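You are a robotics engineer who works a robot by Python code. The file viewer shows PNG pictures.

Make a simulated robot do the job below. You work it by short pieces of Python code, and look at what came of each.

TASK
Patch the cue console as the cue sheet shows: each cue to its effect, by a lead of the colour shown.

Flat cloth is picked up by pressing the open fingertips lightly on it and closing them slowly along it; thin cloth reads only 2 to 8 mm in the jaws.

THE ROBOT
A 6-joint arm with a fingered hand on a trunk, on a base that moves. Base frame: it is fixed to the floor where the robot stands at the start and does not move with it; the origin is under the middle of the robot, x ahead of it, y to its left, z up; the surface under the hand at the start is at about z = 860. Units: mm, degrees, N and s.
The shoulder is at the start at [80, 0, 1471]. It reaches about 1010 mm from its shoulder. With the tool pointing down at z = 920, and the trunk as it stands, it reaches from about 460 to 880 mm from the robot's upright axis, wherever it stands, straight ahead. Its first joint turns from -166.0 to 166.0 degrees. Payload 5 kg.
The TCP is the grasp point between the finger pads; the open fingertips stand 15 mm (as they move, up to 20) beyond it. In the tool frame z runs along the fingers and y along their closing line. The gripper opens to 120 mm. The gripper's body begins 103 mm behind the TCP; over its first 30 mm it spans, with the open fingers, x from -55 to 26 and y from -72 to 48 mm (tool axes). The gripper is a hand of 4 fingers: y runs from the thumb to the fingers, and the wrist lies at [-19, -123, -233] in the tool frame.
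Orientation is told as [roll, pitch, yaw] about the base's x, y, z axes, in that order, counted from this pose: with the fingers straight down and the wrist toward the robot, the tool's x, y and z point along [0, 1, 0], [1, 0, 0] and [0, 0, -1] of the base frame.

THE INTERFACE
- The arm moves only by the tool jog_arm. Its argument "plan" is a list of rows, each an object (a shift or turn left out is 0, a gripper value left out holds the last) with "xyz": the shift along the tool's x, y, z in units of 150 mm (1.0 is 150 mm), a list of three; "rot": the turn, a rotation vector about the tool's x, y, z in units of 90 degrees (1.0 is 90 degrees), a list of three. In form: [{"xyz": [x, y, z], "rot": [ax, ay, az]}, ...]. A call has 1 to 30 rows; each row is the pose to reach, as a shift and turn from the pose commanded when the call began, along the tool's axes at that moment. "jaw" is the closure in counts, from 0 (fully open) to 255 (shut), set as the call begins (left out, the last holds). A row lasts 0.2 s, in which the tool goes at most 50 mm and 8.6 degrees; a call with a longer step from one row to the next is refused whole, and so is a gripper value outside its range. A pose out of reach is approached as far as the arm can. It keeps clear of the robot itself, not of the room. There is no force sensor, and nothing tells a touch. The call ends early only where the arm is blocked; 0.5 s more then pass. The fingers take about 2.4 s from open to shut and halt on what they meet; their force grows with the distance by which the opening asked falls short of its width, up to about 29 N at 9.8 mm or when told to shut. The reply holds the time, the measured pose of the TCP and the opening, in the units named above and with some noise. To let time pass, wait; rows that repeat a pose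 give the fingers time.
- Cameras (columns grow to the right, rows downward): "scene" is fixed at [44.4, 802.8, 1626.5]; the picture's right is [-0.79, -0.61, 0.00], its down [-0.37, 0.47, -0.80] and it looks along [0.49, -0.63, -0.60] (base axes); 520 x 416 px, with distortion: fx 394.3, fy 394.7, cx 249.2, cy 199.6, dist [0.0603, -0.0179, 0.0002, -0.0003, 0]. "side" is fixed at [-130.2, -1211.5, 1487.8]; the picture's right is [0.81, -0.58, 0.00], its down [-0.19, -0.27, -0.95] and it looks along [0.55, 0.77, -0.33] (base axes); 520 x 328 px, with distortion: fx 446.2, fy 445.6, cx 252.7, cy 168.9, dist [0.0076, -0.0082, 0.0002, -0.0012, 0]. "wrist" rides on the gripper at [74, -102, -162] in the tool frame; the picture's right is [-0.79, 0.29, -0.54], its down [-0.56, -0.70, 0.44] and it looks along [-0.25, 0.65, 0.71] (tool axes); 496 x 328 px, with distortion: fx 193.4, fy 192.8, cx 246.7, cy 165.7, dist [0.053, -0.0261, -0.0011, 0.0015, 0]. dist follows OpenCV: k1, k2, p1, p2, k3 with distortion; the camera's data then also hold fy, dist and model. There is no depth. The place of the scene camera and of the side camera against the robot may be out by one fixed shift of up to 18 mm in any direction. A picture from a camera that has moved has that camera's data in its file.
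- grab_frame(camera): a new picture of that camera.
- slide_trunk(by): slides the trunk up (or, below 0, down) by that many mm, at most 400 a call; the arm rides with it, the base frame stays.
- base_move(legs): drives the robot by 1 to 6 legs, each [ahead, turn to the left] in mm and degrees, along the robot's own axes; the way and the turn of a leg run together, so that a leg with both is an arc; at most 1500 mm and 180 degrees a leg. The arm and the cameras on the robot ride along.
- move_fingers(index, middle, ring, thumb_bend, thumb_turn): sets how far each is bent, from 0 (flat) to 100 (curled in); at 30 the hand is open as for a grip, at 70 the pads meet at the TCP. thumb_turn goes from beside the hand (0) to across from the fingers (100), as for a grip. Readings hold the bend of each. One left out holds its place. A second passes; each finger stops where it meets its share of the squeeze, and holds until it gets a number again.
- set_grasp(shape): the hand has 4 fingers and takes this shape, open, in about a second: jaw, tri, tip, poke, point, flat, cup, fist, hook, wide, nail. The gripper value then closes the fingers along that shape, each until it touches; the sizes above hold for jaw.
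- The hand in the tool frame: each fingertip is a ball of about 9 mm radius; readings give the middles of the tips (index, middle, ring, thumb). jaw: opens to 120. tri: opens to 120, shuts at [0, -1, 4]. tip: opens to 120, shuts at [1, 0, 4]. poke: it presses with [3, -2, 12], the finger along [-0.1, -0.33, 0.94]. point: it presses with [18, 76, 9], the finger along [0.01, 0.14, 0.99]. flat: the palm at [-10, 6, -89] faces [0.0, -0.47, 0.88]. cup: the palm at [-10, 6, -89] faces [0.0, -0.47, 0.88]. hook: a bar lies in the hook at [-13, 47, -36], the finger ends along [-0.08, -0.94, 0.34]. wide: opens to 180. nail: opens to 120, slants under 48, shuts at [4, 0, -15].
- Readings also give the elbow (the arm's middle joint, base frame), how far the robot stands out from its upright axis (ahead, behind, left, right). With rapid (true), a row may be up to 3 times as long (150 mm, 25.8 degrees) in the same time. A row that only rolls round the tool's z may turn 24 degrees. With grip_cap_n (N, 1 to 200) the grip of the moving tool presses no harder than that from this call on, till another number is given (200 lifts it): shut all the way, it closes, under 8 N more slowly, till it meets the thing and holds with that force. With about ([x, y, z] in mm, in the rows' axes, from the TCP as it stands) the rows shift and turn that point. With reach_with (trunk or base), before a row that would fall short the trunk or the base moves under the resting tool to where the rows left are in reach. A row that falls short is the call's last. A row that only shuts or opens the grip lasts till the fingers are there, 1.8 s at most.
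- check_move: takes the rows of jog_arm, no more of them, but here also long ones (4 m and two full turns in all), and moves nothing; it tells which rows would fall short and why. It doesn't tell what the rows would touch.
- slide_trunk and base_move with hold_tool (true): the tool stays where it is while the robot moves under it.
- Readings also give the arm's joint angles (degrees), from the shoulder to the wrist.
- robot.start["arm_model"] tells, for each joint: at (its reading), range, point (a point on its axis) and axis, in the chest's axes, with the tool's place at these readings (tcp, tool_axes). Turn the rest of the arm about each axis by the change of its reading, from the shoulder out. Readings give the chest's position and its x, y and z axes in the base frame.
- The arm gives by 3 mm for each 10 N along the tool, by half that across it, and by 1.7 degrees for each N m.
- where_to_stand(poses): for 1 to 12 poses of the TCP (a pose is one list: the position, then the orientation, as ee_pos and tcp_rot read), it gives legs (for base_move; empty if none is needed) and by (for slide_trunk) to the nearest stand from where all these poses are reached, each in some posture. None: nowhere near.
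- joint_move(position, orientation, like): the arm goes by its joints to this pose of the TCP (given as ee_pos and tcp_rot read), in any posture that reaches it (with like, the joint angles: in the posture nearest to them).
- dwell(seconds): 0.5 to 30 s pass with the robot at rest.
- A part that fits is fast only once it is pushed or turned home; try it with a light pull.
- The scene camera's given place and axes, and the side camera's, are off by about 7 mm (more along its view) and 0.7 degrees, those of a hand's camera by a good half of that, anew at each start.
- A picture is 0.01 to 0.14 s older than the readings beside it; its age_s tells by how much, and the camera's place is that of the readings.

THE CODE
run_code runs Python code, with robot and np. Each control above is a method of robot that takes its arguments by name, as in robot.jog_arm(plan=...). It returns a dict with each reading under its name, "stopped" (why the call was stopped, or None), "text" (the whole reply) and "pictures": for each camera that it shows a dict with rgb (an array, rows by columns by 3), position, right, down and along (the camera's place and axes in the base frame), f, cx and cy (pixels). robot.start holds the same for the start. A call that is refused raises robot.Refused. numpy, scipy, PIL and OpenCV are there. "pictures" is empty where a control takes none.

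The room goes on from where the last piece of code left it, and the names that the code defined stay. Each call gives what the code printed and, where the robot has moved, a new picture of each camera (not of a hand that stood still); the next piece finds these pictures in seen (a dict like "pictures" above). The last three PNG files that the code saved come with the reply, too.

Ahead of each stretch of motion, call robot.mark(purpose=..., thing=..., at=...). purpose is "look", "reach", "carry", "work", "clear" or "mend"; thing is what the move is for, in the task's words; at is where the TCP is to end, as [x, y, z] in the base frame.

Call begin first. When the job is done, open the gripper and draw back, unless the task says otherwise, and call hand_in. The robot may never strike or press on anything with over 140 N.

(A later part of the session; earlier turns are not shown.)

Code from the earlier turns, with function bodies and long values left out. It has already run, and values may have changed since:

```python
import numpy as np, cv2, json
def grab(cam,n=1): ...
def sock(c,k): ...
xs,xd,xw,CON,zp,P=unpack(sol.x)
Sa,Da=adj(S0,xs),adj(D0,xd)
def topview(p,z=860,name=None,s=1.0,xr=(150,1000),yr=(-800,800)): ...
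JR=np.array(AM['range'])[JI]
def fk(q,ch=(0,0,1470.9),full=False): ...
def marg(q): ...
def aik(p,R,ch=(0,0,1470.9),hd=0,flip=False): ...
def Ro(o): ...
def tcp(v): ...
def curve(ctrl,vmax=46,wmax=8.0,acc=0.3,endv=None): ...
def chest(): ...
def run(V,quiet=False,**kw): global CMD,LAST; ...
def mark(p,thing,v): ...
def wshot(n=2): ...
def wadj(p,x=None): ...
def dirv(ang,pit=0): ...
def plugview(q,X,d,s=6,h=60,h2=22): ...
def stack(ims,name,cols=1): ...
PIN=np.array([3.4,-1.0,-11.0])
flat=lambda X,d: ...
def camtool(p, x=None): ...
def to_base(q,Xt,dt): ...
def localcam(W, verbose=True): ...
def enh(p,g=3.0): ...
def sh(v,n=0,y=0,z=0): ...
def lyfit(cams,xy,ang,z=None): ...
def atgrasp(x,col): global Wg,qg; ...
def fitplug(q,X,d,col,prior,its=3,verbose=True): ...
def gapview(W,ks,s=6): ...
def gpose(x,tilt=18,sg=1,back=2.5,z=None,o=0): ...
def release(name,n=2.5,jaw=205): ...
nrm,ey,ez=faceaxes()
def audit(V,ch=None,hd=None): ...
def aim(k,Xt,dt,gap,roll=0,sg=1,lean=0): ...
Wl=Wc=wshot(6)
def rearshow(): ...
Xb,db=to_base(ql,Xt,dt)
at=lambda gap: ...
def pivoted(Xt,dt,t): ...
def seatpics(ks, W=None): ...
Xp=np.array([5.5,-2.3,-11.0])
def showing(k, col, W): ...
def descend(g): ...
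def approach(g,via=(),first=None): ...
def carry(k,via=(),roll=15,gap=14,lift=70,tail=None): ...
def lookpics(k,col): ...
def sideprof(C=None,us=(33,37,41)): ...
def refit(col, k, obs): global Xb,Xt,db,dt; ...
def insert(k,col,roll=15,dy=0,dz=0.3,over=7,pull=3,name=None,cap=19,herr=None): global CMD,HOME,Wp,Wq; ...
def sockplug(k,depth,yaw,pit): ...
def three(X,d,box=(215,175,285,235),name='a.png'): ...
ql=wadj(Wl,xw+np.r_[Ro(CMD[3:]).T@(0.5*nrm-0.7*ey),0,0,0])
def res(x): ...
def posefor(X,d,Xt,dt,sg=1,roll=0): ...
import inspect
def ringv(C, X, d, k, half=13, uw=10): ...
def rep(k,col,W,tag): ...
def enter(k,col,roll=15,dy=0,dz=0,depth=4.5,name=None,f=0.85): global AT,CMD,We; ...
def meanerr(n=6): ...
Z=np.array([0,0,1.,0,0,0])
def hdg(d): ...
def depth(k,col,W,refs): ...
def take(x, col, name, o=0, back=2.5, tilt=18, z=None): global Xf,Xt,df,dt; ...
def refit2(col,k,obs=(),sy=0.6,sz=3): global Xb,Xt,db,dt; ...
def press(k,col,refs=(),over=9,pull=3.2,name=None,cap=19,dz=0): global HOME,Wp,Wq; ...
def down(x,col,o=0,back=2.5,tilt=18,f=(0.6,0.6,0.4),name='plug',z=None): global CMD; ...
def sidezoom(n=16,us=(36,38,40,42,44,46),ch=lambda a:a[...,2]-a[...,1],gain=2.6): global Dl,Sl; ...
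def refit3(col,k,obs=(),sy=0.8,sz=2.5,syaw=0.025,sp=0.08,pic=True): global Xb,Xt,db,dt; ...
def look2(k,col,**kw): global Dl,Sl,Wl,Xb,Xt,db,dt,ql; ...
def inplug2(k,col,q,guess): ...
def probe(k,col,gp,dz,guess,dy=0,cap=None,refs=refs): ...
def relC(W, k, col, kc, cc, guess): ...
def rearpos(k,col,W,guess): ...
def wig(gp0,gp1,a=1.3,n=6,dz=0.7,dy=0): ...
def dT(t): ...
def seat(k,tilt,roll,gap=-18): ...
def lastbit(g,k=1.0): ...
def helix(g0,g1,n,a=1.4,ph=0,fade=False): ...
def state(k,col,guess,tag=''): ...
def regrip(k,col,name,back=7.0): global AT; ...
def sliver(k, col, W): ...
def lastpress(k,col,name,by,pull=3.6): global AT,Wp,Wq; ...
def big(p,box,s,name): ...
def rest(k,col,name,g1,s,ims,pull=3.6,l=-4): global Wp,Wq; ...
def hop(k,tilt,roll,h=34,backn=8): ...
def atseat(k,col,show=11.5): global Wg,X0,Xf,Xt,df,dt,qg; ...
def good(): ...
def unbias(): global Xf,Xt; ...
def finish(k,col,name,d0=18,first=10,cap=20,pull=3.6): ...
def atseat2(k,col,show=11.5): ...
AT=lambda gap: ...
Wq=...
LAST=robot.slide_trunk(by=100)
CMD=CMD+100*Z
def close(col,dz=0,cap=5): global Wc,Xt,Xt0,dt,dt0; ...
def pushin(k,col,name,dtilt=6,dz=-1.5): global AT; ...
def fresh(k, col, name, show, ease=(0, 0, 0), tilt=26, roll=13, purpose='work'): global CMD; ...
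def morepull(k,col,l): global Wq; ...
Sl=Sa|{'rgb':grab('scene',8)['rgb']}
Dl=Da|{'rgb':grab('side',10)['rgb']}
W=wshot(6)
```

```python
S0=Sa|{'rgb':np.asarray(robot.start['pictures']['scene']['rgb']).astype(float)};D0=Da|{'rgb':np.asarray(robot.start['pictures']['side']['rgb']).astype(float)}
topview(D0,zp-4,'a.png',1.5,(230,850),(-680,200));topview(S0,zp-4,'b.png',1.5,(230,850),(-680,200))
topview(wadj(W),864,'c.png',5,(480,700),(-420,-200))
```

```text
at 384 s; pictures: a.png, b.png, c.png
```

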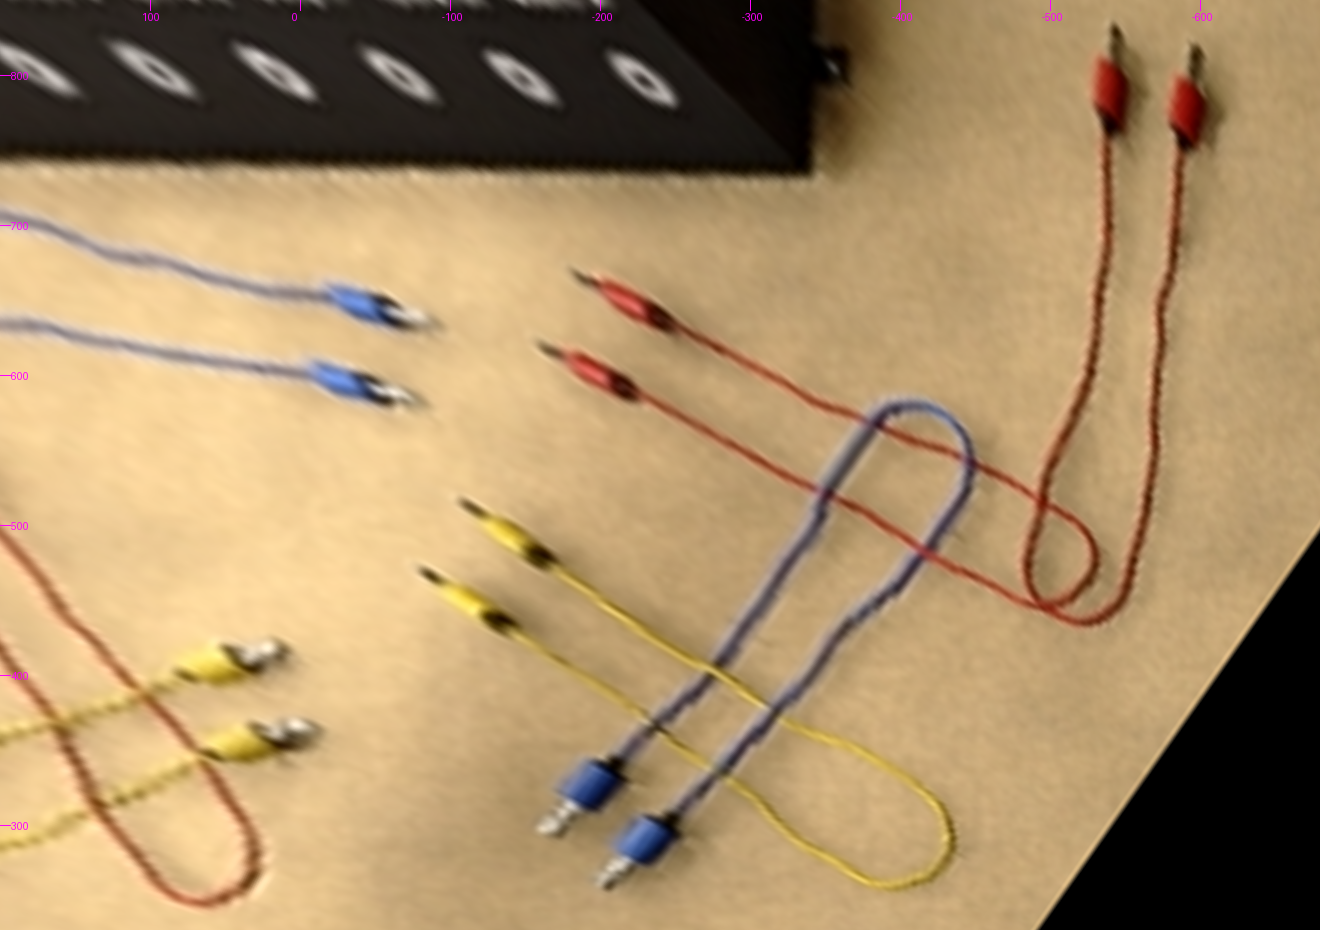

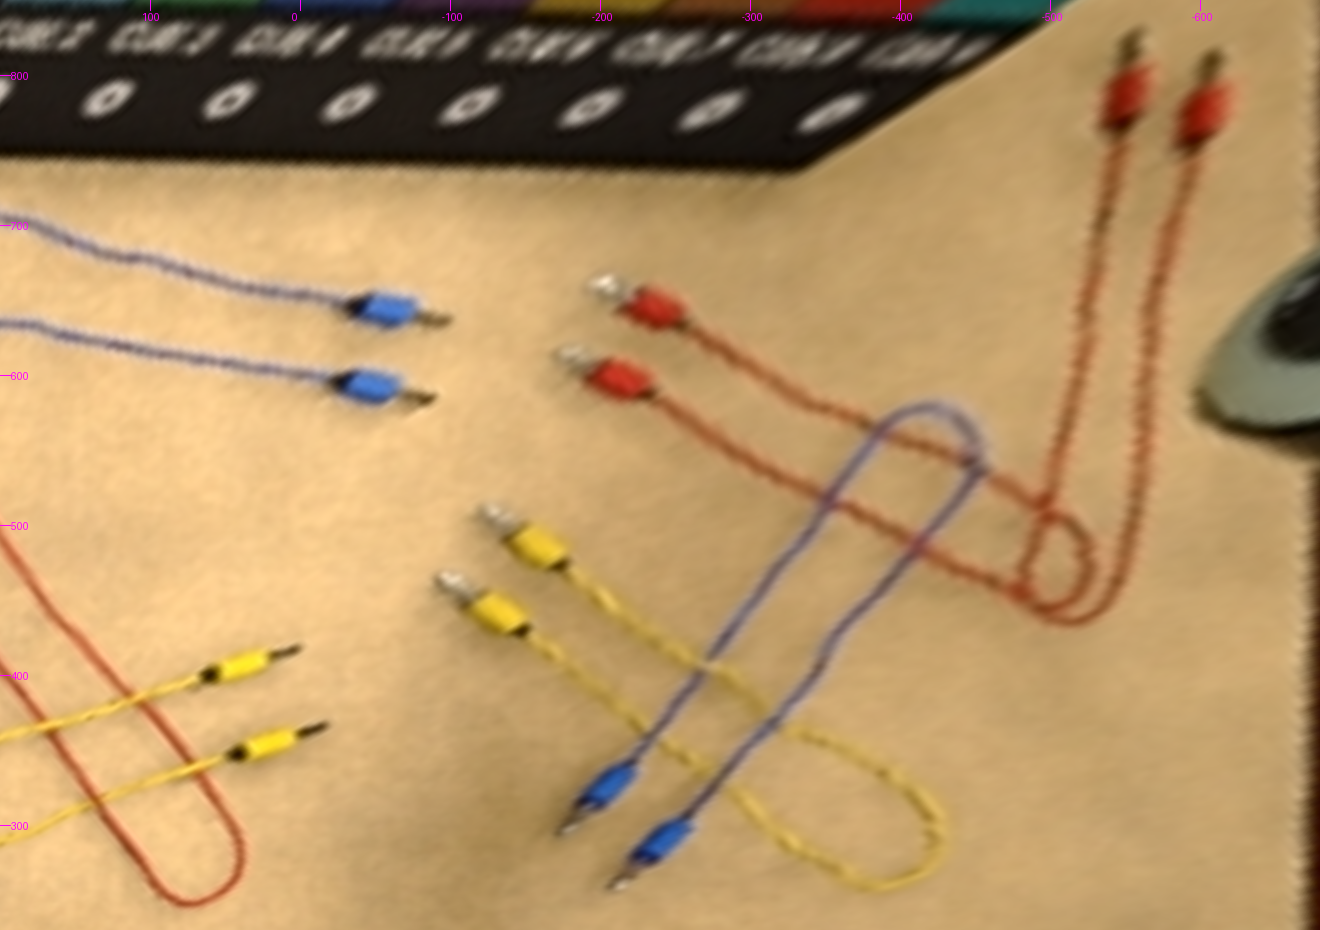

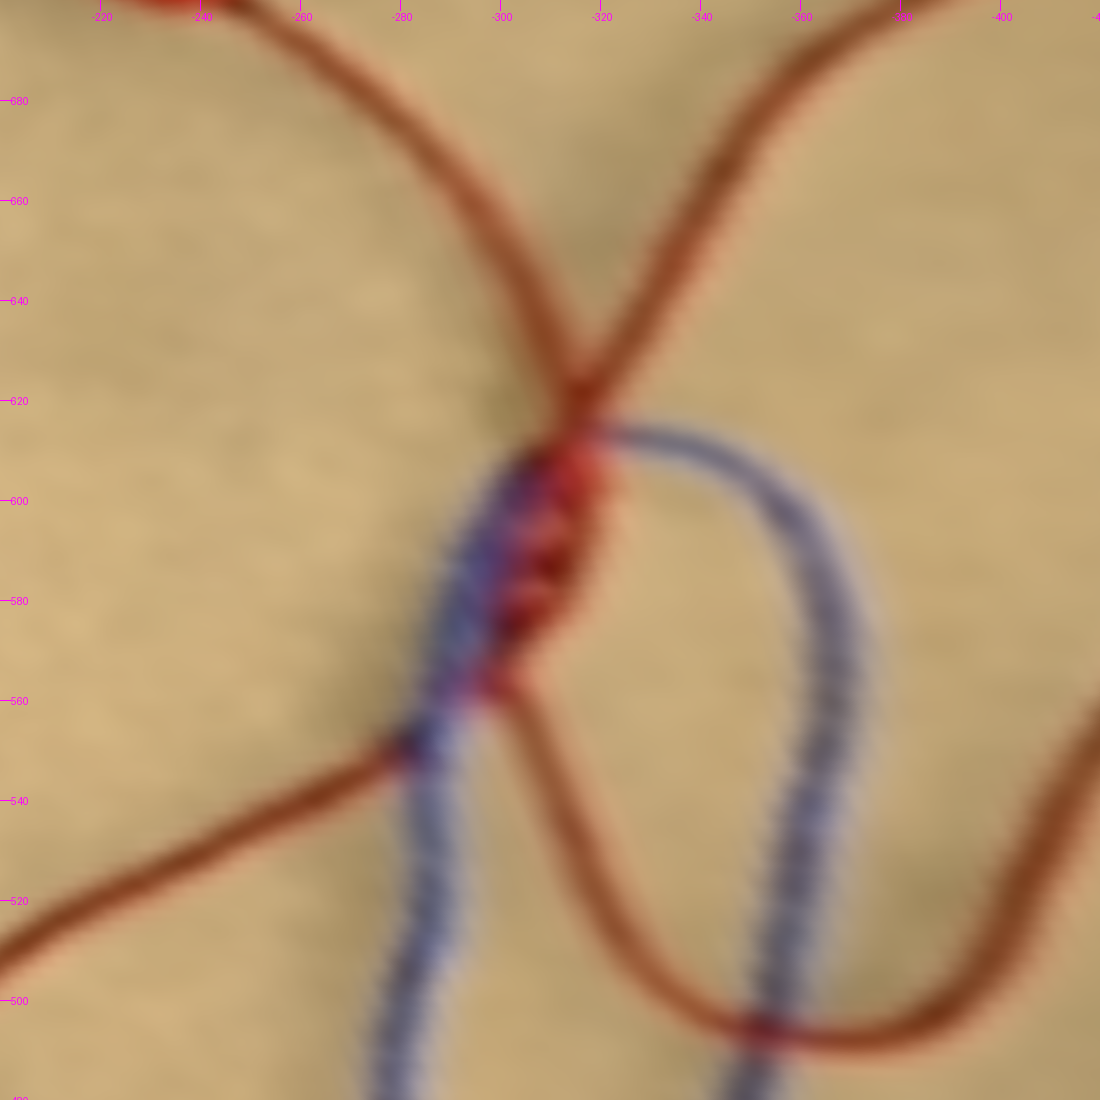

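```python
PL={}
for n_,xy,a,cams in (('rN1',(716,-212),60,[Dl]),('Pa',(739,-475),-66,[Sl,Dl]),('Pc',(772,-595),-30,[Sl,Dl]),('yR1',(481,-148),55,[Sl,Dl]),('yR2',(442,-125),58,[Sl,Dl]),('bR1',(324,-200),134,[Sl,Dl]),('bR2',(288,-236),134,[Sl,Dl]),('yM1',(438,31),183,[Sl,Dl])):
    PL[n_]=lyfit(cams,xy,a);print(n_,PL[n_].round(1))
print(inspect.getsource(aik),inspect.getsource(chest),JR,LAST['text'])
```

```text
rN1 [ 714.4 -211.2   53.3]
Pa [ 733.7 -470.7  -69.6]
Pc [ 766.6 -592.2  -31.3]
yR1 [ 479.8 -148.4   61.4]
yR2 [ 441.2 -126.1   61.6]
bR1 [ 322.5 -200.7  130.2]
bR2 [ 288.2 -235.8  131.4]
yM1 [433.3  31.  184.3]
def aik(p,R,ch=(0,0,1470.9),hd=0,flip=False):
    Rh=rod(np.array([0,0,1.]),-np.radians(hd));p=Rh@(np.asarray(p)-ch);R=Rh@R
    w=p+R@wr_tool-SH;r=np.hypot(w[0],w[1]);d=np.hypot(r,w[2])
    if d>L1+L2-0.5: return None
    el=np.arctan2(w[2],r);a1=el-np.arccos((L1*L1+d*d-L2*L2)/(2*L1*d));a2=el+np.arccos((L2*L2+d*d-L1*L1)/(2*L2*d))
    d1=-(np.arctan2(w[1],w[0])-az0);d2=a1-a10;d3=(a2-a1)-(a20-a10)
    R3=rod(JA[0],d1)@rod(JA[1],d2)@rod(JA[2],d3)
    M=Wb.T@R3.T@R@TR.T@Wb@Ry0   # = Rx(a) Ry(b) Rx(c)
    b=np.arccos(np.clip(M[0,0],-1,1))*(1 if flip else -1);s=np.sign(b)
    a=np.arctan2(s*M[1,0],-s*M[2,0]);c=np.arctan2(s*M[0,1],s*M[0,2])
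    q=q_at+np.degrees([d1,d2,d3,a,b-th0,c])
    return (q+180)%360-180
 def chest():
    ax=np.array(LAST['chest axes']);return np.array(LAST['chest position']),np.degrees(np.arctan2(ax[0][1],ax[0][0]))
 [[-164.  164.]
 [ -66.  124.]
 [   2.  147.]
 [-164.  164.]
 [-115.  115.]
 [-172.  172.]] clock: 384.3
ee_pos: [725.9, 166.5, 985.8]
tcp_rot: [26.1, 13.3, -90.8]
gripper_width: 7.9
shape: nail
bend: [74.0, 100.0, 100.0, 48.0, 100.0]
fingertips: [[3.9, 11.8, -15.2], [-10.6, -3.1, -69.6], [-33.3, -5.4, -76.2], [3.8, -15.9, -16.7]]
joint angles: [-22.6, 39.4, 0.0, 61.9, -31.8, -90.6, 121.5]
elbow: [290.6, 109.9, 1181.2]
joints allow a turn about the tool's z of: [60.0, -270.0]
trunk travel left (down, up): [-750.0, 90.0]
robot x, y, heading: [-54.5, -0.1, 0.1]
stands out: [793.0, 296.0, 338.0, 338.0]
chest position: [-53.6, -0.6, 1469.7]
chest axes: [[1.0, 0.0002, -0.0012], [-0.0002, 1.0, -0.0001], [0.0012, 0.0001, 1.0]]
at 384 s; pictures: none, as the robot has not moved
```

```python
def ok1(v,ch,hd):
    q=aik(tcp(v),Ro(v[3:]),ch,hd)
    if q is None: return -99
    E=fk(q,(0,0,ch[2]),True)[2][2]
    return min(marg(q)-5,q[2]-24,(E[0]-20)/3,(E[2]-950)/3)
def gp_(x,t=20):
    g=gpose(x,t,1,3.5);return g
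NEED={n_:[gp_(PL[n_]),gp_(PL[n_])+45*Z] for n_ in ('Pa','Pc','yR1','yR2','bR1','bR2','yM1')}
for k in ('C7','C8','C9','E2','E6','E7','E8','E9'): NEED[k]=[aim(k,Xp,dT(18),50,15),aim(k,Xp,dT(16),14,15),seat(k,26,13,-36)]
ZS=(1341,1381,1421,1471,1521,1561)
def table(bx,by,hd,need=NEED):
    return {n_:[z for z in ZS if min(ok1(v,np.array([bx,by,z]),hd) for v in P)>=0] for n_,P in need.items()}
print('now',table(-54,0,0))
for bx in (-110,-55,0,50):
    for by in (0,-100,-170,-250,-330):
        for hd in (0,-30):
            T=table(bx,by,hd);print(bx,by,hd,'missing',[k for k,v in T.items() if not v])
```

```text
now {'Pa': [], 'Pc': [], 'yR1': [1381, 1421, 1471, 1521, 1561], 'yR2': [1381, 1421, 1471, 1521, 1561], 'bR1': [1561], 'bR2': [1561], 'yM1': [1561], 'C7': [1341, 1381, 1421, 1471, 1521, 1561], 'C8': [1341, 1381, 1421, 1471, 1521], 'C9': [1341, 1381, 1421, 1471, 1521], 'E2': [1421, 1471, 1521], 'E6': [1421, 1471, 1521, 1561], 'E7': [1381, 1421, 1471, 1521, 1561], 'E8': [1341, 1381, 1421, 1471, 1521, 1561], 'E9': [1341, 1381, 1421, 1471, 1521, 1561]}
-110 0 0 missing ['Pa', 'Pc']
-110 0 -30 missing ['Pa', 'Pc', 'E2']
-110 -100 0 missing ['Pa', 'Pc', 'E2']
-110 -100 -30 missing ['Pa', 'Pc', 'E2']
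-110 -170 0 missing ['Pa', 'Pc', 'E2']
-110 -170 -30 missing ['Pa', 'Pc', 'E2']
-110 -250 0 missing ['Pa', 'Pc', 'E2']
-110 -250 -30 missing ['Pa', 'Pc', 'E2']
-110 -330 0 missing ['Pa', 'Pc', 'E2', 'E6']
-110 -330 -30 missing ['Pa', 'Pc', 'C7', 'E2', 'E6']
-55 0 0 missing ['Pa', 'Pc']
-55 0 -30 missing ['Pa', 'Pc']
-55 -100 0 missing ['Pa', 'Pc', 'yR2']
-55 -100 -30 missing ['Pa', 'Pc', 'E2']
-55 -170 0 missing ['Pa', 'Pc', 'yR2', 'E2']
-55 -170 -30 missing ['Pa', 'Pc', 'E2']
-55 -250 0 missing ['Pa', 'Pc', 'E2']
-55 -250 -30 missing ['Pa', 'Pc', 'bR2', 'E2']
-55 -330 0 missing ['Pa', 'Pc', 'bR2', 'E2']
-55 -330 -30 missing ['Pa', 'Pc', 'bR2', 'E2']
0 0 0 missing ['Pa', 'Pc', 'bR1', 'bR2', 'yM1']
0 0 -30 missing ['Pa', 'Pc', 'yR2', 'bR2']
0 -100 0 missing ['Pa', 'Pc', 'yR1', 'yR2', 'bR2']
0 -100 -30 missing ['Pa', 'Pc', 'yR1', 'yR2']
0 -170 0 missing ['Pa', 'Pc', 'yR1', 'yR2', 'E2']
0 -170 -30 missing ['Pa', 'Pc', 'yR2', 'bR1', 'bR2', 'E2']
0 -250 0 missing ['Pa', 'yR1', 'yR2', 'bR1', 'bR2', 'E2']
0 -250 -30 missing ['Pa', 'bR1', 'bR2', 'E2']
0 -330 0 missing ['Pa', 'bR1', 'bR2', 'E2']
0 -330 -30 missing ['Pa', 'bR1', 'bR2', 'E2']
50 0 0 missing ['Pa', 'Pc', 'yR2', 'bR1', 'bR2', 'yM1']
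50 0 -30 missing ['Pa', 'Pc', 'yR1', 'yR2', 'bR1', 'bR2', 'yM1']
50 -100 0 missing ['Pa', 'Pc', 'yR1', 'yR2', 'bR1', 'bR2']
50 -100 -30 missing ['Pa', 'yR1', 'yR2', 'bR2']
50 -170 0 missing ['Pa', 'yR1', 'yR2', 'bR2']
50 -170 -30 missing ['Pa', 'yR1', 'yR2', 'bR1', 'bR2', 'E2']
50 -250 0 missing ['Pa', 'yR1', 'yR2', 'bR1', 'bR2', 'E2']
50 -250 -30 missing ['Pa', 'bR1', 'bR2', 'E2']
50 -330 0 missing ['Pa', 'yR1', 'yR2', 'bR1', 'bR2', 'E2']
50 -330 -30 missing ['Pa', 'bR1', 'bR2', 'E2']
at 384 s; pictures: none, as the robot has not moved
```

```python
x=PL['rN1'];g=np.r_[x[:2]-2.5*dirv(x[2])[:2],866.6,15,21,0];up=np.r_[-Ro(g[3:])[:,2],0,0,0];pre=g+up*24
c0=sh(CMD,2.8)
V=curve([c0,sh(c0,-18,0,24),sh(c0,-70,-15,55),np.r_[625,-30,1045,3,24,8],np.r_[640,-200,1000,12,21,1],pre+up*55,pre+up*20,pre]);print(audit(V),audit([g]))
release('blue plug in WIND',2.8,jaw=192)
mark('reach','red plug for SNOW',g);run(V)
Wg=wshot(3);qg,o=localcam(Wg);topview(qg,zp,'b.png',4,(620,780),(-320,-130))
Xf,df=fitplug(qg,np.r_[x[:2],zp],dirv(x[2]),'r',flat);print(Xf,hdg(df),to_base(qg,PIN,nrm)[0]-CMD[:3],LAST['fingertips'])
```

```text
rows 14 margin 11 bend 62 step 11 elbow x 251 (>15) z 1099 gap 19 qend [ 13.  28.  62. -28. -58.  78.] rows 1 margin 53 bend 55 step 0 elbow x 310 (>15) z 1136 gap 10 qend [ 12.  30.  55. -30. -53.  81.]
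t 388.4 stop None pose [ 702.7 -214.6  887.5   15.2   21.1   -0.2] err [-2.   0.8 -1.5  0.2  0.1 -0.2] w 31.2 tips [4.1, 24.5, -14.8] [2.5, -25.2, -17.0] chz 1471.3
 sockets ['C7', 'C8', 'C9', 'E8', 'E9'] shift [-0.66  2.41  1.24  0.01 -0.01  0.03] cost 4.7
 fit cost 0.5 pin n=11 rms 0.05 body n=2 w 13.5 tip 45.4 front 15.7 rear -20.1
[ 708.27 -222.33  867.17] 64.70531732249202 [-1.38  0.43 -2.36] [[4.1, 24.5, -14.8], [-10.8, -3.5, -55.7], [-32.9, -9.1, -66.1], [2.5, -25.2, -17.0]]
at 388 s; pictures: scene, wrist, side, b.png
```

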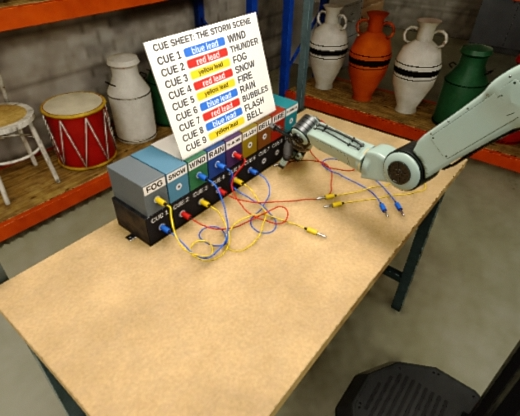

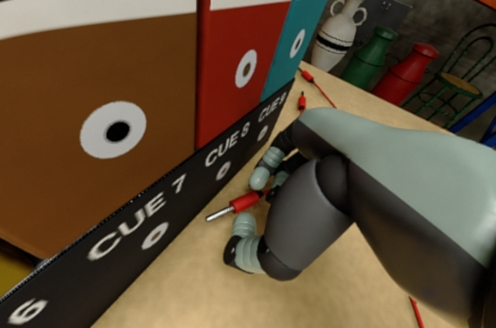

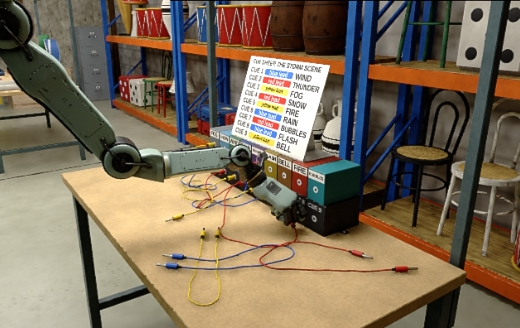

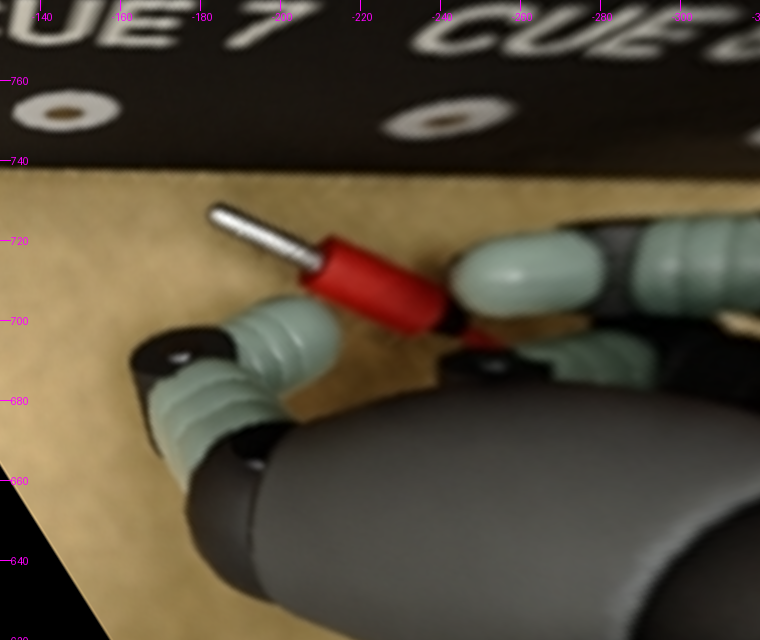

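```python
CMD=CMD+np.r_[-0.9,0.3,-1.4,0,0,0]
g=np.r_[707.8,-223.2,866.6,24,21,0];up=np.r_[-Ro(g[3:])[:,2],0,0,0]
mark('reach','red plug for SNOW',g);run([(CMD+g+up*15)/2,g+up*13+[2,0,0,0,0,0],g+6*Z,g+2*Z,g])
Wg=wshot(2);qg,o=localcam(Wg);a=topview(qg,zp,None,4,(620,760),(-310,-150))
run([g,g],jaw=213,grip_cap_n=5)
e=g+[-26,2,0.8,0,0,0];mark('carry','red plug for SNOW, drawn out from the console',e)
run([g+(e-g)*f for f in (0.08,0.2,0.36,0.54,0.72,0.88,1,1)],jaw=255,grip_cap_n=5)
Wg=wshot(2);qg,o=localcam(Wg);stack([a,topview(qg,zp,None,4,(620,760),(-310,-150))],'b.png',2)
```

```text
t 389.8 stop None pose [ 708.5 -223.6  868.1   24.1   20.7   -0.2] err [ 0.7 -0.4  1.5  0.1 -0.3 -0.2] w 31.2 tips [4.1, 24.5, -14.8] [2.5, -25.2, -17.0] chz 1471.3
 sockets ['C7', 'C8'] shift [-0.7  -0.4   0.44  0.01 -0.    0.02] cost 0.5
t 391.1 stop None pose [ 708.4 -223.7  868.3   24.1   20.7   -0.3] err [ 0.6 -0.5  1.7  0.1 -0.3 -0.3] w 18.8 tips [3.6, 16.7, -16.4] [2.6, -19.0, -17.8] chz 1471.3
t 393.2 stop None pose [ 683.  -221.1  868.2   24.1   20.8   -0.3] err [ 1.2  0.1  0.8  0.1 -0.2 -0.3] w 10.9 tips [4.8, 14.1, -14.7] [3.1, -15.7, -17.5] chz 1471.3
 sockets ['C7', 'C8', 'C9'] shift [-0.69 -0.29  1.59  0.04  0.    0.03] cost 1.6
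at 393 s; pictures: scene, wrist, side, b.png
```

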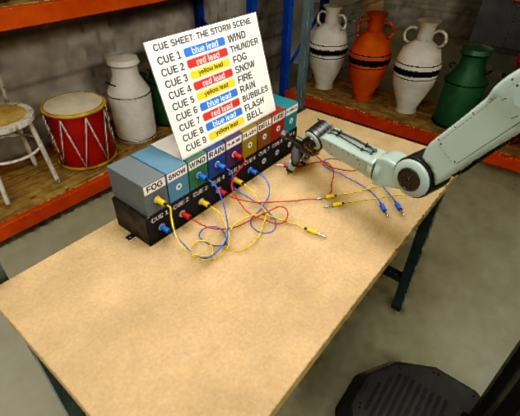

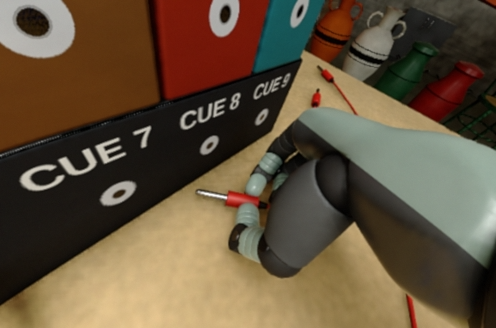

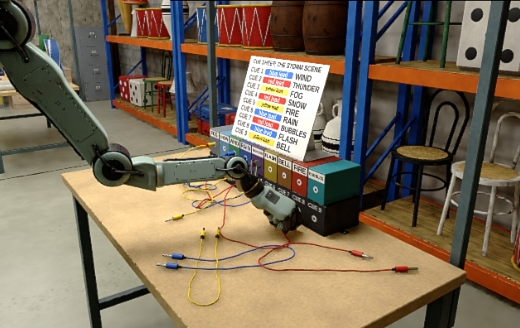

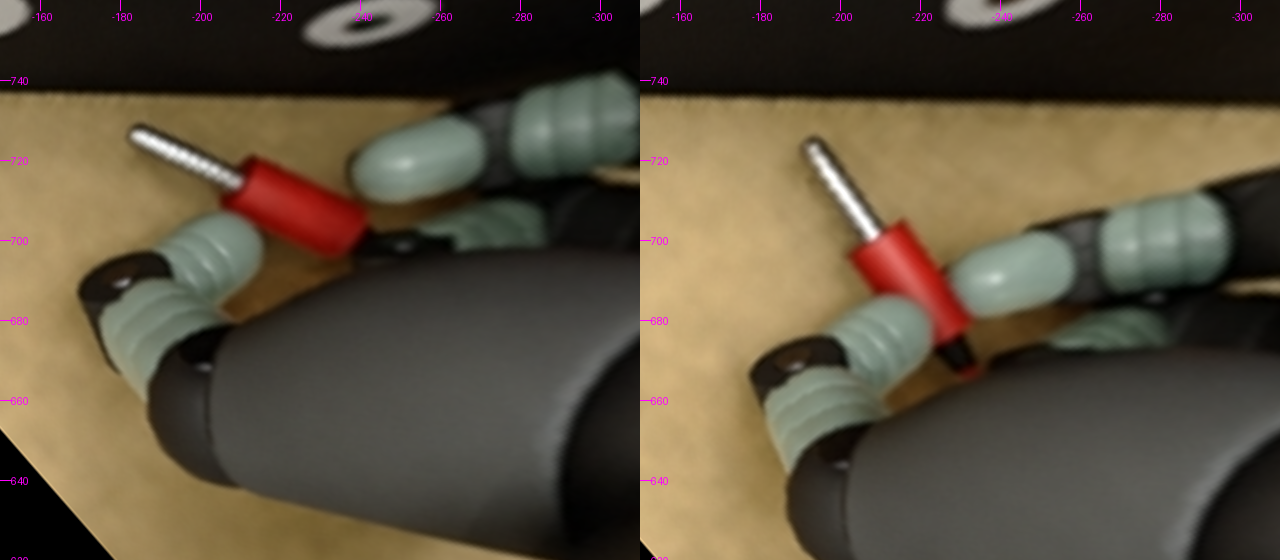

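```python
Xf,df,Xt,dt=atgrasp([688,-217,33],'r');w=close('r',dz=-0.8,cap=7)
stack([plugview(enh(camtool(Wc),1.2),Xt,dt,s=8,h=60,h2=25)],'a.png')
```

```text
sockets ['C7', 'C8', 'C9'] shift [-0.69 -0.29  1.59  0.04  0.    0.03] cost 1.6
 fit cost 4.1 pin n=10 rms 0.21 body n=3 w 13.5 tip 45.7 front 15.6 rear -17.2
 plug [ 688.04 -217.59  867.17] ang 35.8 in tool [ 8.35 -3.24 -8.19] [ 20.78 -11.69]
 fit cost 6.0 pin n=9 rms 0.18 body n=3 w 13.7 tip 46.0 front 15.7 rear -16.9
 closed w 10.8 [5.2, 13.1, -14.9] [3.2, -14.2, -17.6] in tool [ 8.1  -2.49 -8.26] [ 20.64 -11.2 ] ym -1.4 hz 9.4/10.6
at 394 s; pictures: scene, wrist, side, a.png
```

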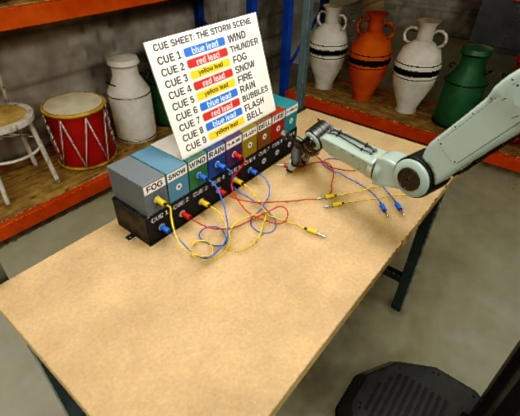

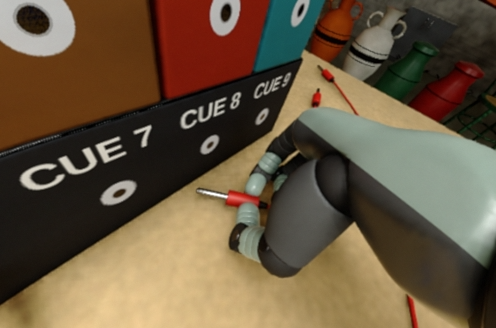

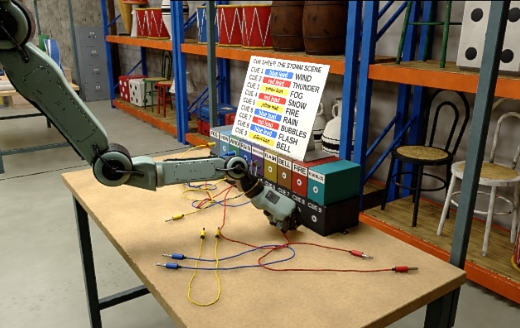

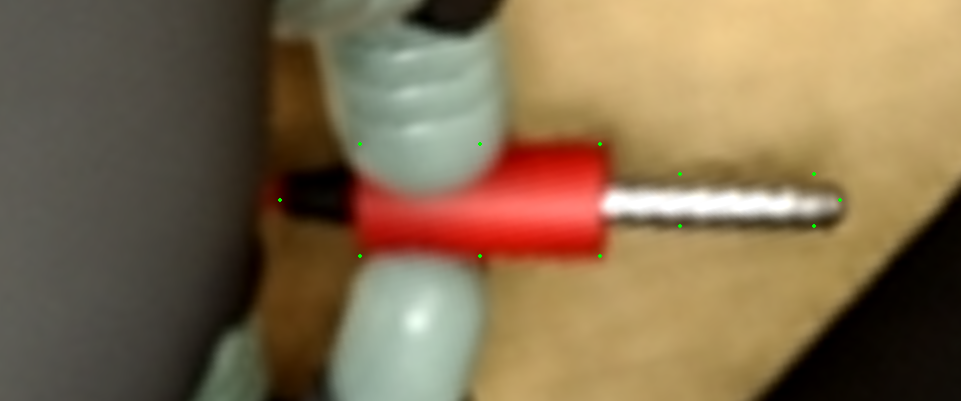

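```python
he=to_base(qg,PIN,nrm)[0]-CMD[:3]-[0,0,0.8];print(he);CMD=CMD+np.r_[he*0.9,0,0,0]
g=gpose([688,-217.6,38],20,1,3.5,866.3);mark('reach','red plug for SNOW, deeper grip',g)
run([CMD,CMD],jaw=206,quiet=True);run([(CMD+g)/2,g])
Xf,df,Xt,dt=atgrasp([688,-217,39],'r');stack([plugview(qg,Xf,df,s=7,h=60,h2=35)],'a.png')
```

```text
[ 2.01 -0.73  0.64]
t 396.2 stop None pose [ 686.8 -218.4  865.4   38.1   20.1   -0.2] err [ 1.6  1.3 -0.9  0.1  0.1 -0.2] w 24.0 tips [4.6, 20.9, -13.7] [3.1, -23.6, -17.2] chz 1471.3
 sockets ['C7', 'C8', 'C9'] shift [-0.9   0.68 -0.06  0.01  0.01  0.02] cost 0.9
 fit cost 2.2 pin n=10 rms 0.14 body n=2 w 13.7 tip 45.6 front 15.8 rear -18.0
 plug [ 687.72 -216.14  867.17] ang 65.1 in tool [  6.32  -3.45 -11.07] [ 20.15 -26.9 ]
at 396 s; pictures: scene, wrist, side, a.png
```

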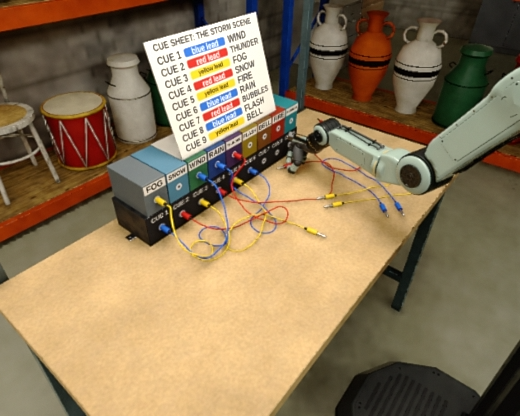

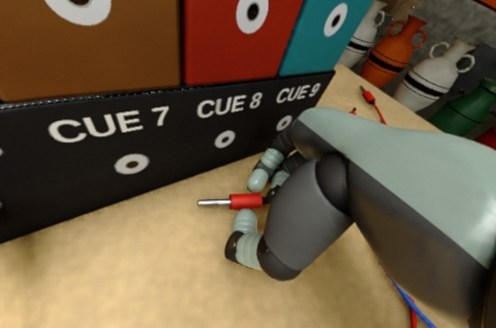

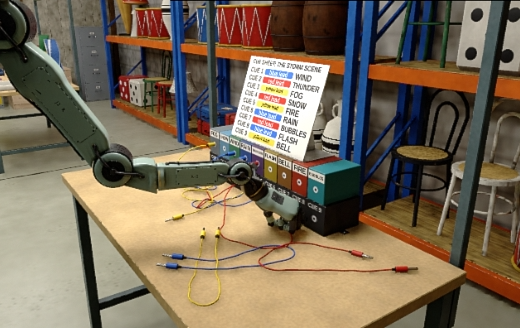

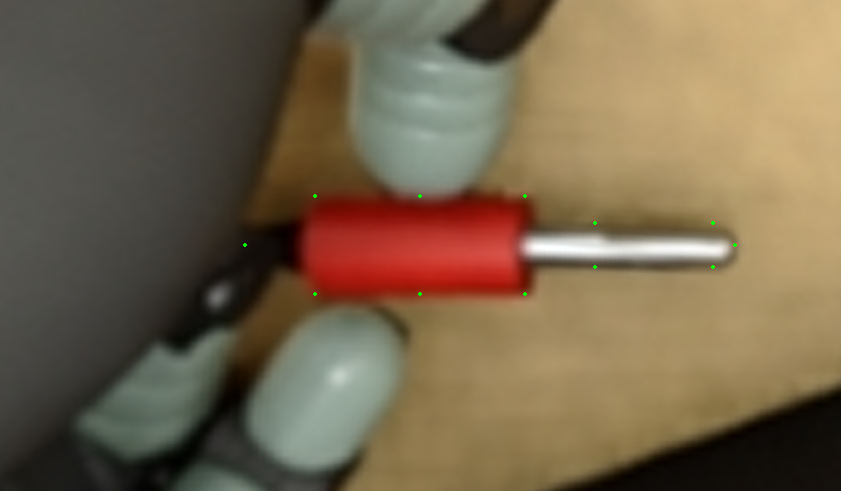

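```python
he=to_base(qg,PIN,nrm)[0]-CMD[:3];print(he);CMD=CMD+np.r_[he[:2]*0.9,0,0,0,0]
g=np.r_[Xf[:2]-3.0*dirv(60)[:2]+1.0*dirv(-40)[:2],866.5,50,20,0];mark('reach','red plug for SNOW, deeper grip',g)
run([(CMD+g)/2,g],quiet=True);Xt,dt=np.array([6.5,-2.5,-11]),Ro(g[3:]).T@dirv(56);w=close('r')
stack([plugview(enh(camtool(Wc),1.2),Xt,dt,s=8,h=60,h2=25)],'a.png')
```

```text
[ 1.85  0.01 -0.2 ]
 fit cost 2.4 pin n=11 rms 0.13 body n=3 w 13.5 tip 45.6 front 15.6 rear -17.2
 closed w 8.2 [4.7, 11.3, -13.3] [3.1, -18.2, -17.2] in tool [  5.53  -4.49 -10.16] [ 19.93 -13.35] ym -4.3 hz 10.7/11.4
at 399 s; pictures: scene, wrist, side, a.png
```

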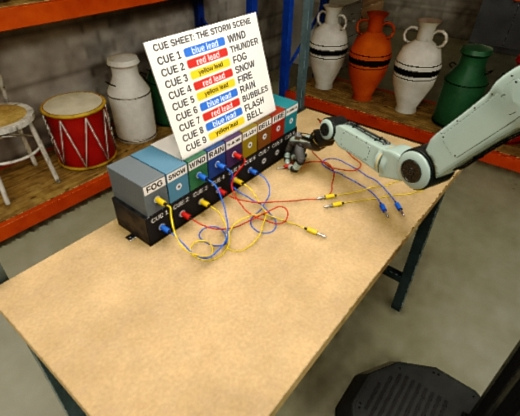

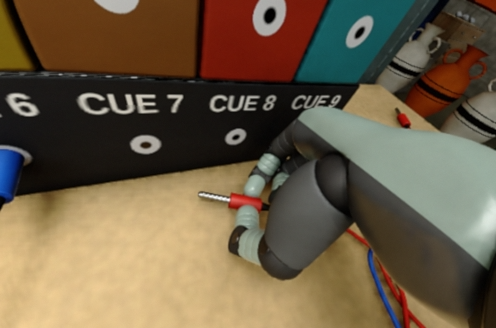

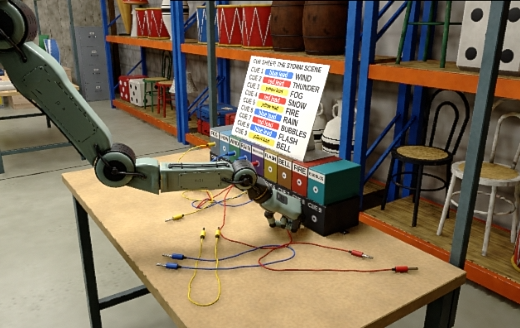

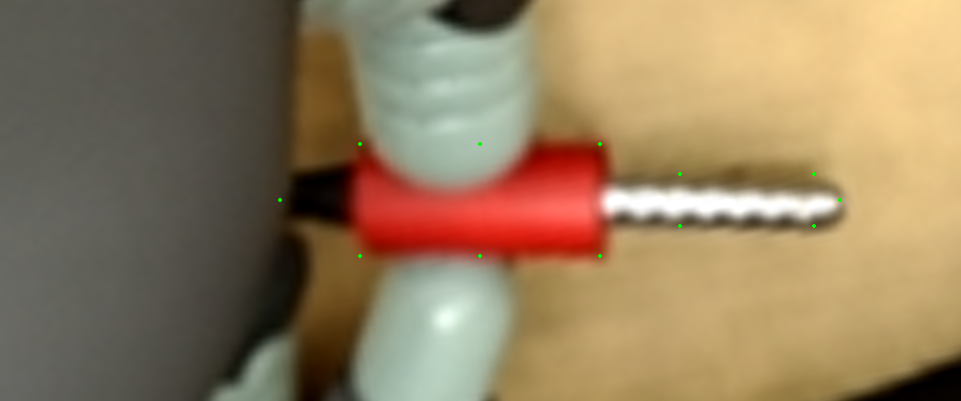

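```python
for r_ in (15,22): print(r_,aim('E2',Xt,dt,-18,r_).round(1),audit([aim('E2',Xt,dt,gp,r_) for gp in (60,14,-20)]))
print(audit([seat('E2',26,15,gp) for gp in (-18,-37)]))
e=aim('E2',Xt,dt,31,20);g=CMD.copy()
V=np.r_[[g+[0,0,7,0,0,0],g+[-2,0,15,0,0,0]],curve([g+[-2,0,15,0,0,0],g+[-25,0,55,0,0,0],np.r_[600,-120,990,50,20,3],np.r_[585,60,1015,45,20,6],np.r_[575,245,1015,35,20,12],sh(e,-62,18,6),sh(e,-20,0,1),e],vmax=33),[aim('E2',Xt,dt,gp,20) for gp in (23,17,14)]];print(audit(V));print(V[::2].round(0))
```

```text
15 [716.5 238.3 998.2 -15.   16.4  14.6] rows 3 margin 7 bend 23 step 22 elbow x 336 (>15) z 1191 gap 20 qend [-27.  60.  23. -26. -90. 141.]
22 [716.5 238.4 997.8 -15.5  14.6  21.4] rows 3 margin 7 bend 38 step 15 elbow x 331 (>15) z 1179 gap 20 qend [-25.  54.  38. -20. -93. 137.]
rows 2 margin 25 bend 46 step 7 elbow x 354 (>15) z 1206 gap 8 qend [-28.  48.  46. -31. -87. 130.]
rows 29 margin 5 bend 51 step 10 elbow x 190 (>15) z 1078 gap 15 qend [ -27.   47.   51.  -22. -101.  136.]
[[ 687. -219.  874.   50.   20.    0.]
 [ 679. -218.  892.   50.   20.    0.]
 [ 650. -192.  933.   50.   20.    1.]
 [ 623. -142.  965.   50.   20.    2.]
 [ 604.  -84.  987.   49.   20.    3.]
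 [ 593.  -22. 1002.   47.   20.    5.]
 [ 587.   43. 1009.   45.   20.    6.]
 [ 583.  108. 1013.   42.   20.    8.]
 [ 580.  173. 1014.   37.   20.   10.]
 [ 584.  229. 1012.   23.   19.   13.]
 [ 594.  249. 1009.    8.   17.   16.]
 [ 614.  251. 1004.   -8.   16.   18.]
 [ 658.  240.  999.  -15.   15.   19.]
 [ 676.  239.  998.  -15.   15.   19.]
 [ 685.  239.  998.  -15.   15.   19.]]
at 399 s; pictures: none, as the robot has not moved
```

```python
mark('carry','red plug to SNOW',V[-1]);run(V,grip_cap_n=9);look2('E2','r',syaw=0.08)
topview(Dl,zp-4,'a.png',1.4,(230,850),(-680,300))
```

```text
t 404.9 stop None pose [680.5 241.  998.9 -15.3  15.   19.3] err [-4.1  2.   1.   0.  -0.1 -0.1] w 7.2 tips [4.7, 11.3, -13.3] [3.1, -15.3, -16.9] chz 1471.3
 no sockets seen
 fit cost 7.5 pin n=9 rms 0.15 body n=1 w 15.8 tip 45.9 front 15.6 rear -17.3
 ym -2.9 in hand [ 4.72 -3.55 -7.55] [16.16 -8.  ] tip rel socket [-18.41  -4.15  -0.8 ] yaw,pitch [-6.28  1.49]
 hand err [-4.   0.8  0.9]
at 405 s; pictures: scene, wrist, side, b.png, a.png
```

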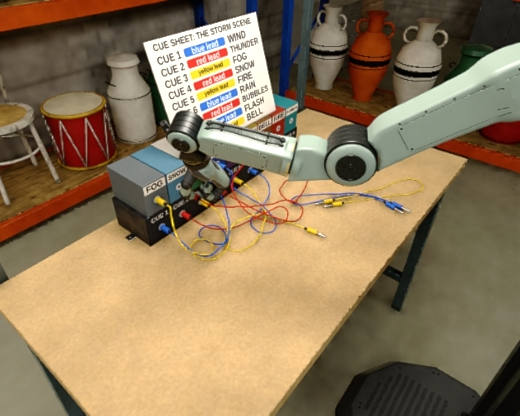

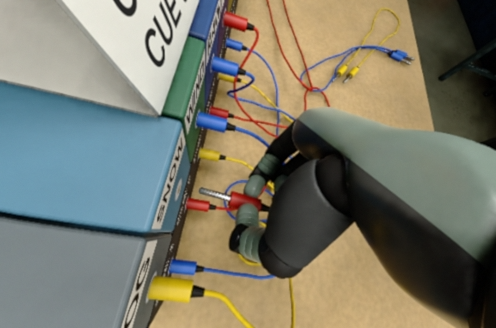

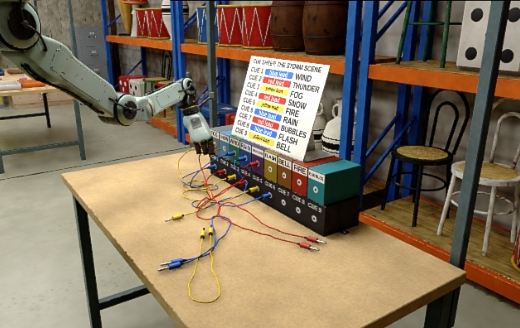

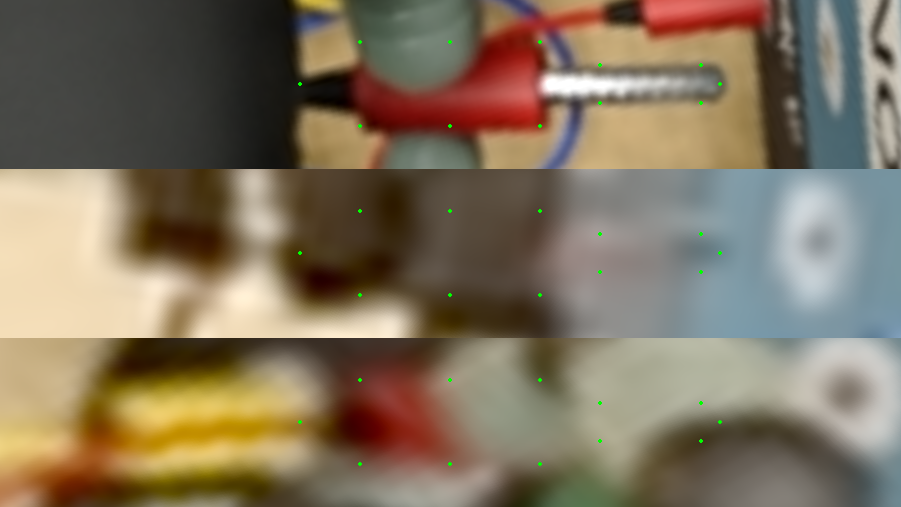

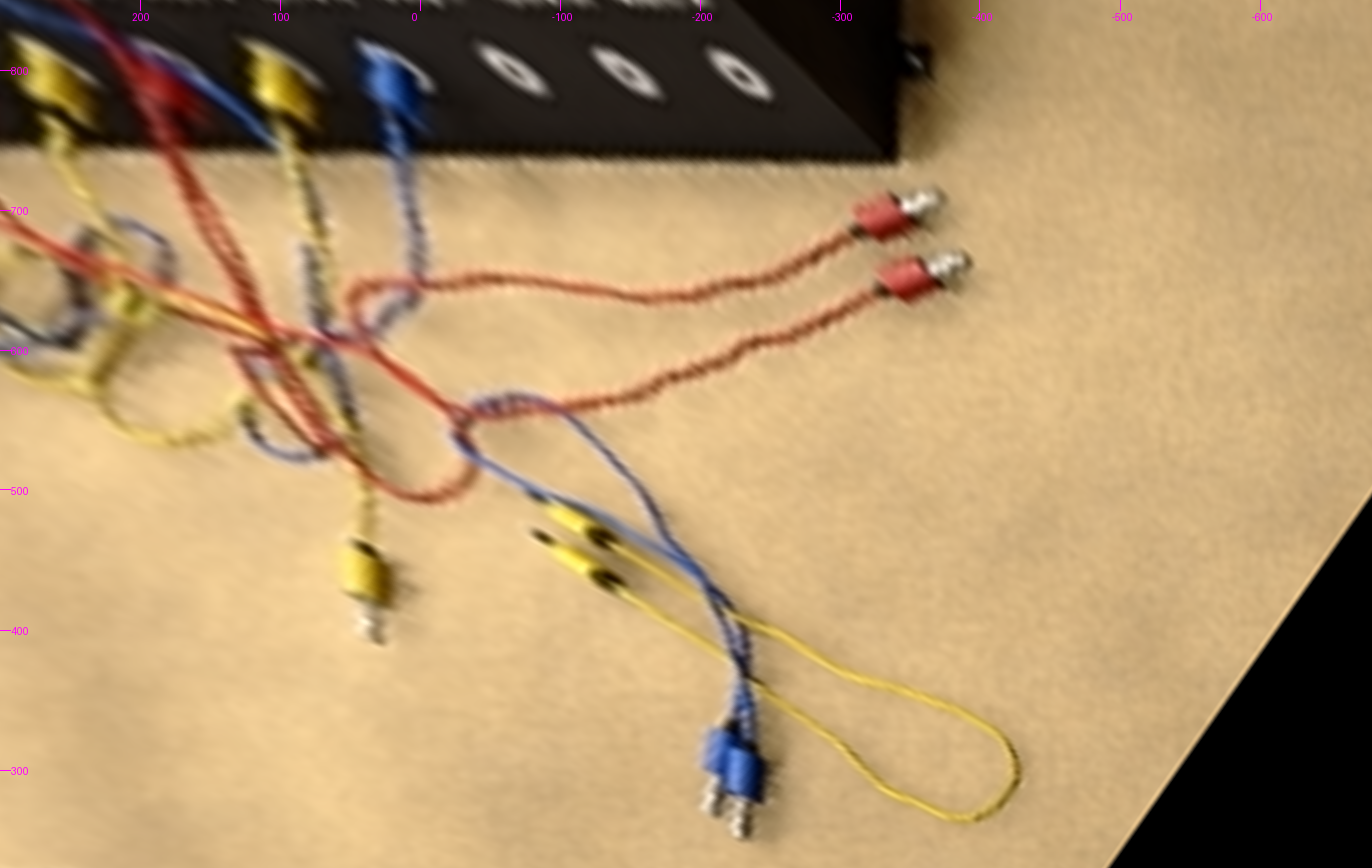

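```python
he=to_base(ql,PIN,nrm)[0]-CMD[:3];CMD=CMD+np.r_[he*0.85,0,0,0]
Xt0,dt0=Xt.copy(),dt.copy();p=aim('E2',Xt,dt,11,20);mark('carry','red plug to SNOW',p);run([(CMD+p)/2,p])
look2('E2','r',syaw=0.04)
for C in (ql,Dl,Sl): print(np.round(ringv(C,Xb,db,'E2')[:2],1))
sidezoom(us=(30,34,38,41,44,56),ch=lambda a:a[...,2]-a[...,0])
```

```text
t 405.9 stop None pose [687.5 238.3 999.4  -9.7  13.3  19.5] err [-0.5 -0.2 -1.5 -0.1 -0.  -0. ] w 7.1 tips [4.7, 11.3, -13.3] [3.1, -15.3, -16.9] chz 1471.3
 no sockets seen
 fit cost 0.9 pin n=11 rms 0.06 body n=2 w 13.4 tip 45.6 front 15.6 rear -17.2
 ym -2.9 in hand [ 5.25 -3.03 -7.97] [16.95 -8.72] tip rel socket [-11.2    1.63  -1.51] yaw,pitch [ 0.88 -0.48]
 hand err [-0.5  1.7 -1.5]
[56.3  2.1]
[57.4 -1. ]
[56.1  2.4]
 v     [-10  -9  -8  -7  -6  -5  -4  -3  -2  -1   0   1   2   3   4   5   6   7   8   9  10]
30 L   [71 71 74 75 78 77 76 72 69 63 59 56 55 56 58 62 65 69 70 71 71]
   chr [-5 -5 -4 -3 -2 -1  1  2  3  3  4  4  4  4  4  5  5  5  5  6  6]
34 L   [102 102 102 103 106 105 100  89  77  66  57  57  61  69  77  82  88  91  96  97  98]
   chr [ 9 11 12 13 14 15 16 18 18 19 19 19 19 19 19 19 20 20 20 20 21]
38 L   [ 91  92  94  95  98  99  96  86  72  58  49  50  64  80  96 106 108 107 106 106 106]
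   chr [25 26 27 28 29 30 30 31 31 32 32 33 33 33 33 34 34 34 35 35 36]
41 L   [103 105 106 105 104 102  97  88  72  58  50  51  62  79  95 107 111 109 106 105 105]
   chr [35 35 36 36 37 37 37 38 38 38 39 40 40 41 41 42 42 42 42 42 43]
44 L   [106 107 108 107 101  94  86  77  68  60  57  58  65  77  88  98 103 103 102 102 102]
   chr [43 43 43 42 42 41 41 41 41 41 41 41 42 43 43 44 45 45 46 46 47]
56 L   [150 166 179 186 187 185 176 163 147 137 134 142 152 162 167 170 168 162 153 140 126]
   chr [31 27 23 20 18 16 13 12 12 12 12 13 14 16 18 20 22 26 29 32 34]
at 407 s; pictures: scene, wrist, side, b.png, a.png
```

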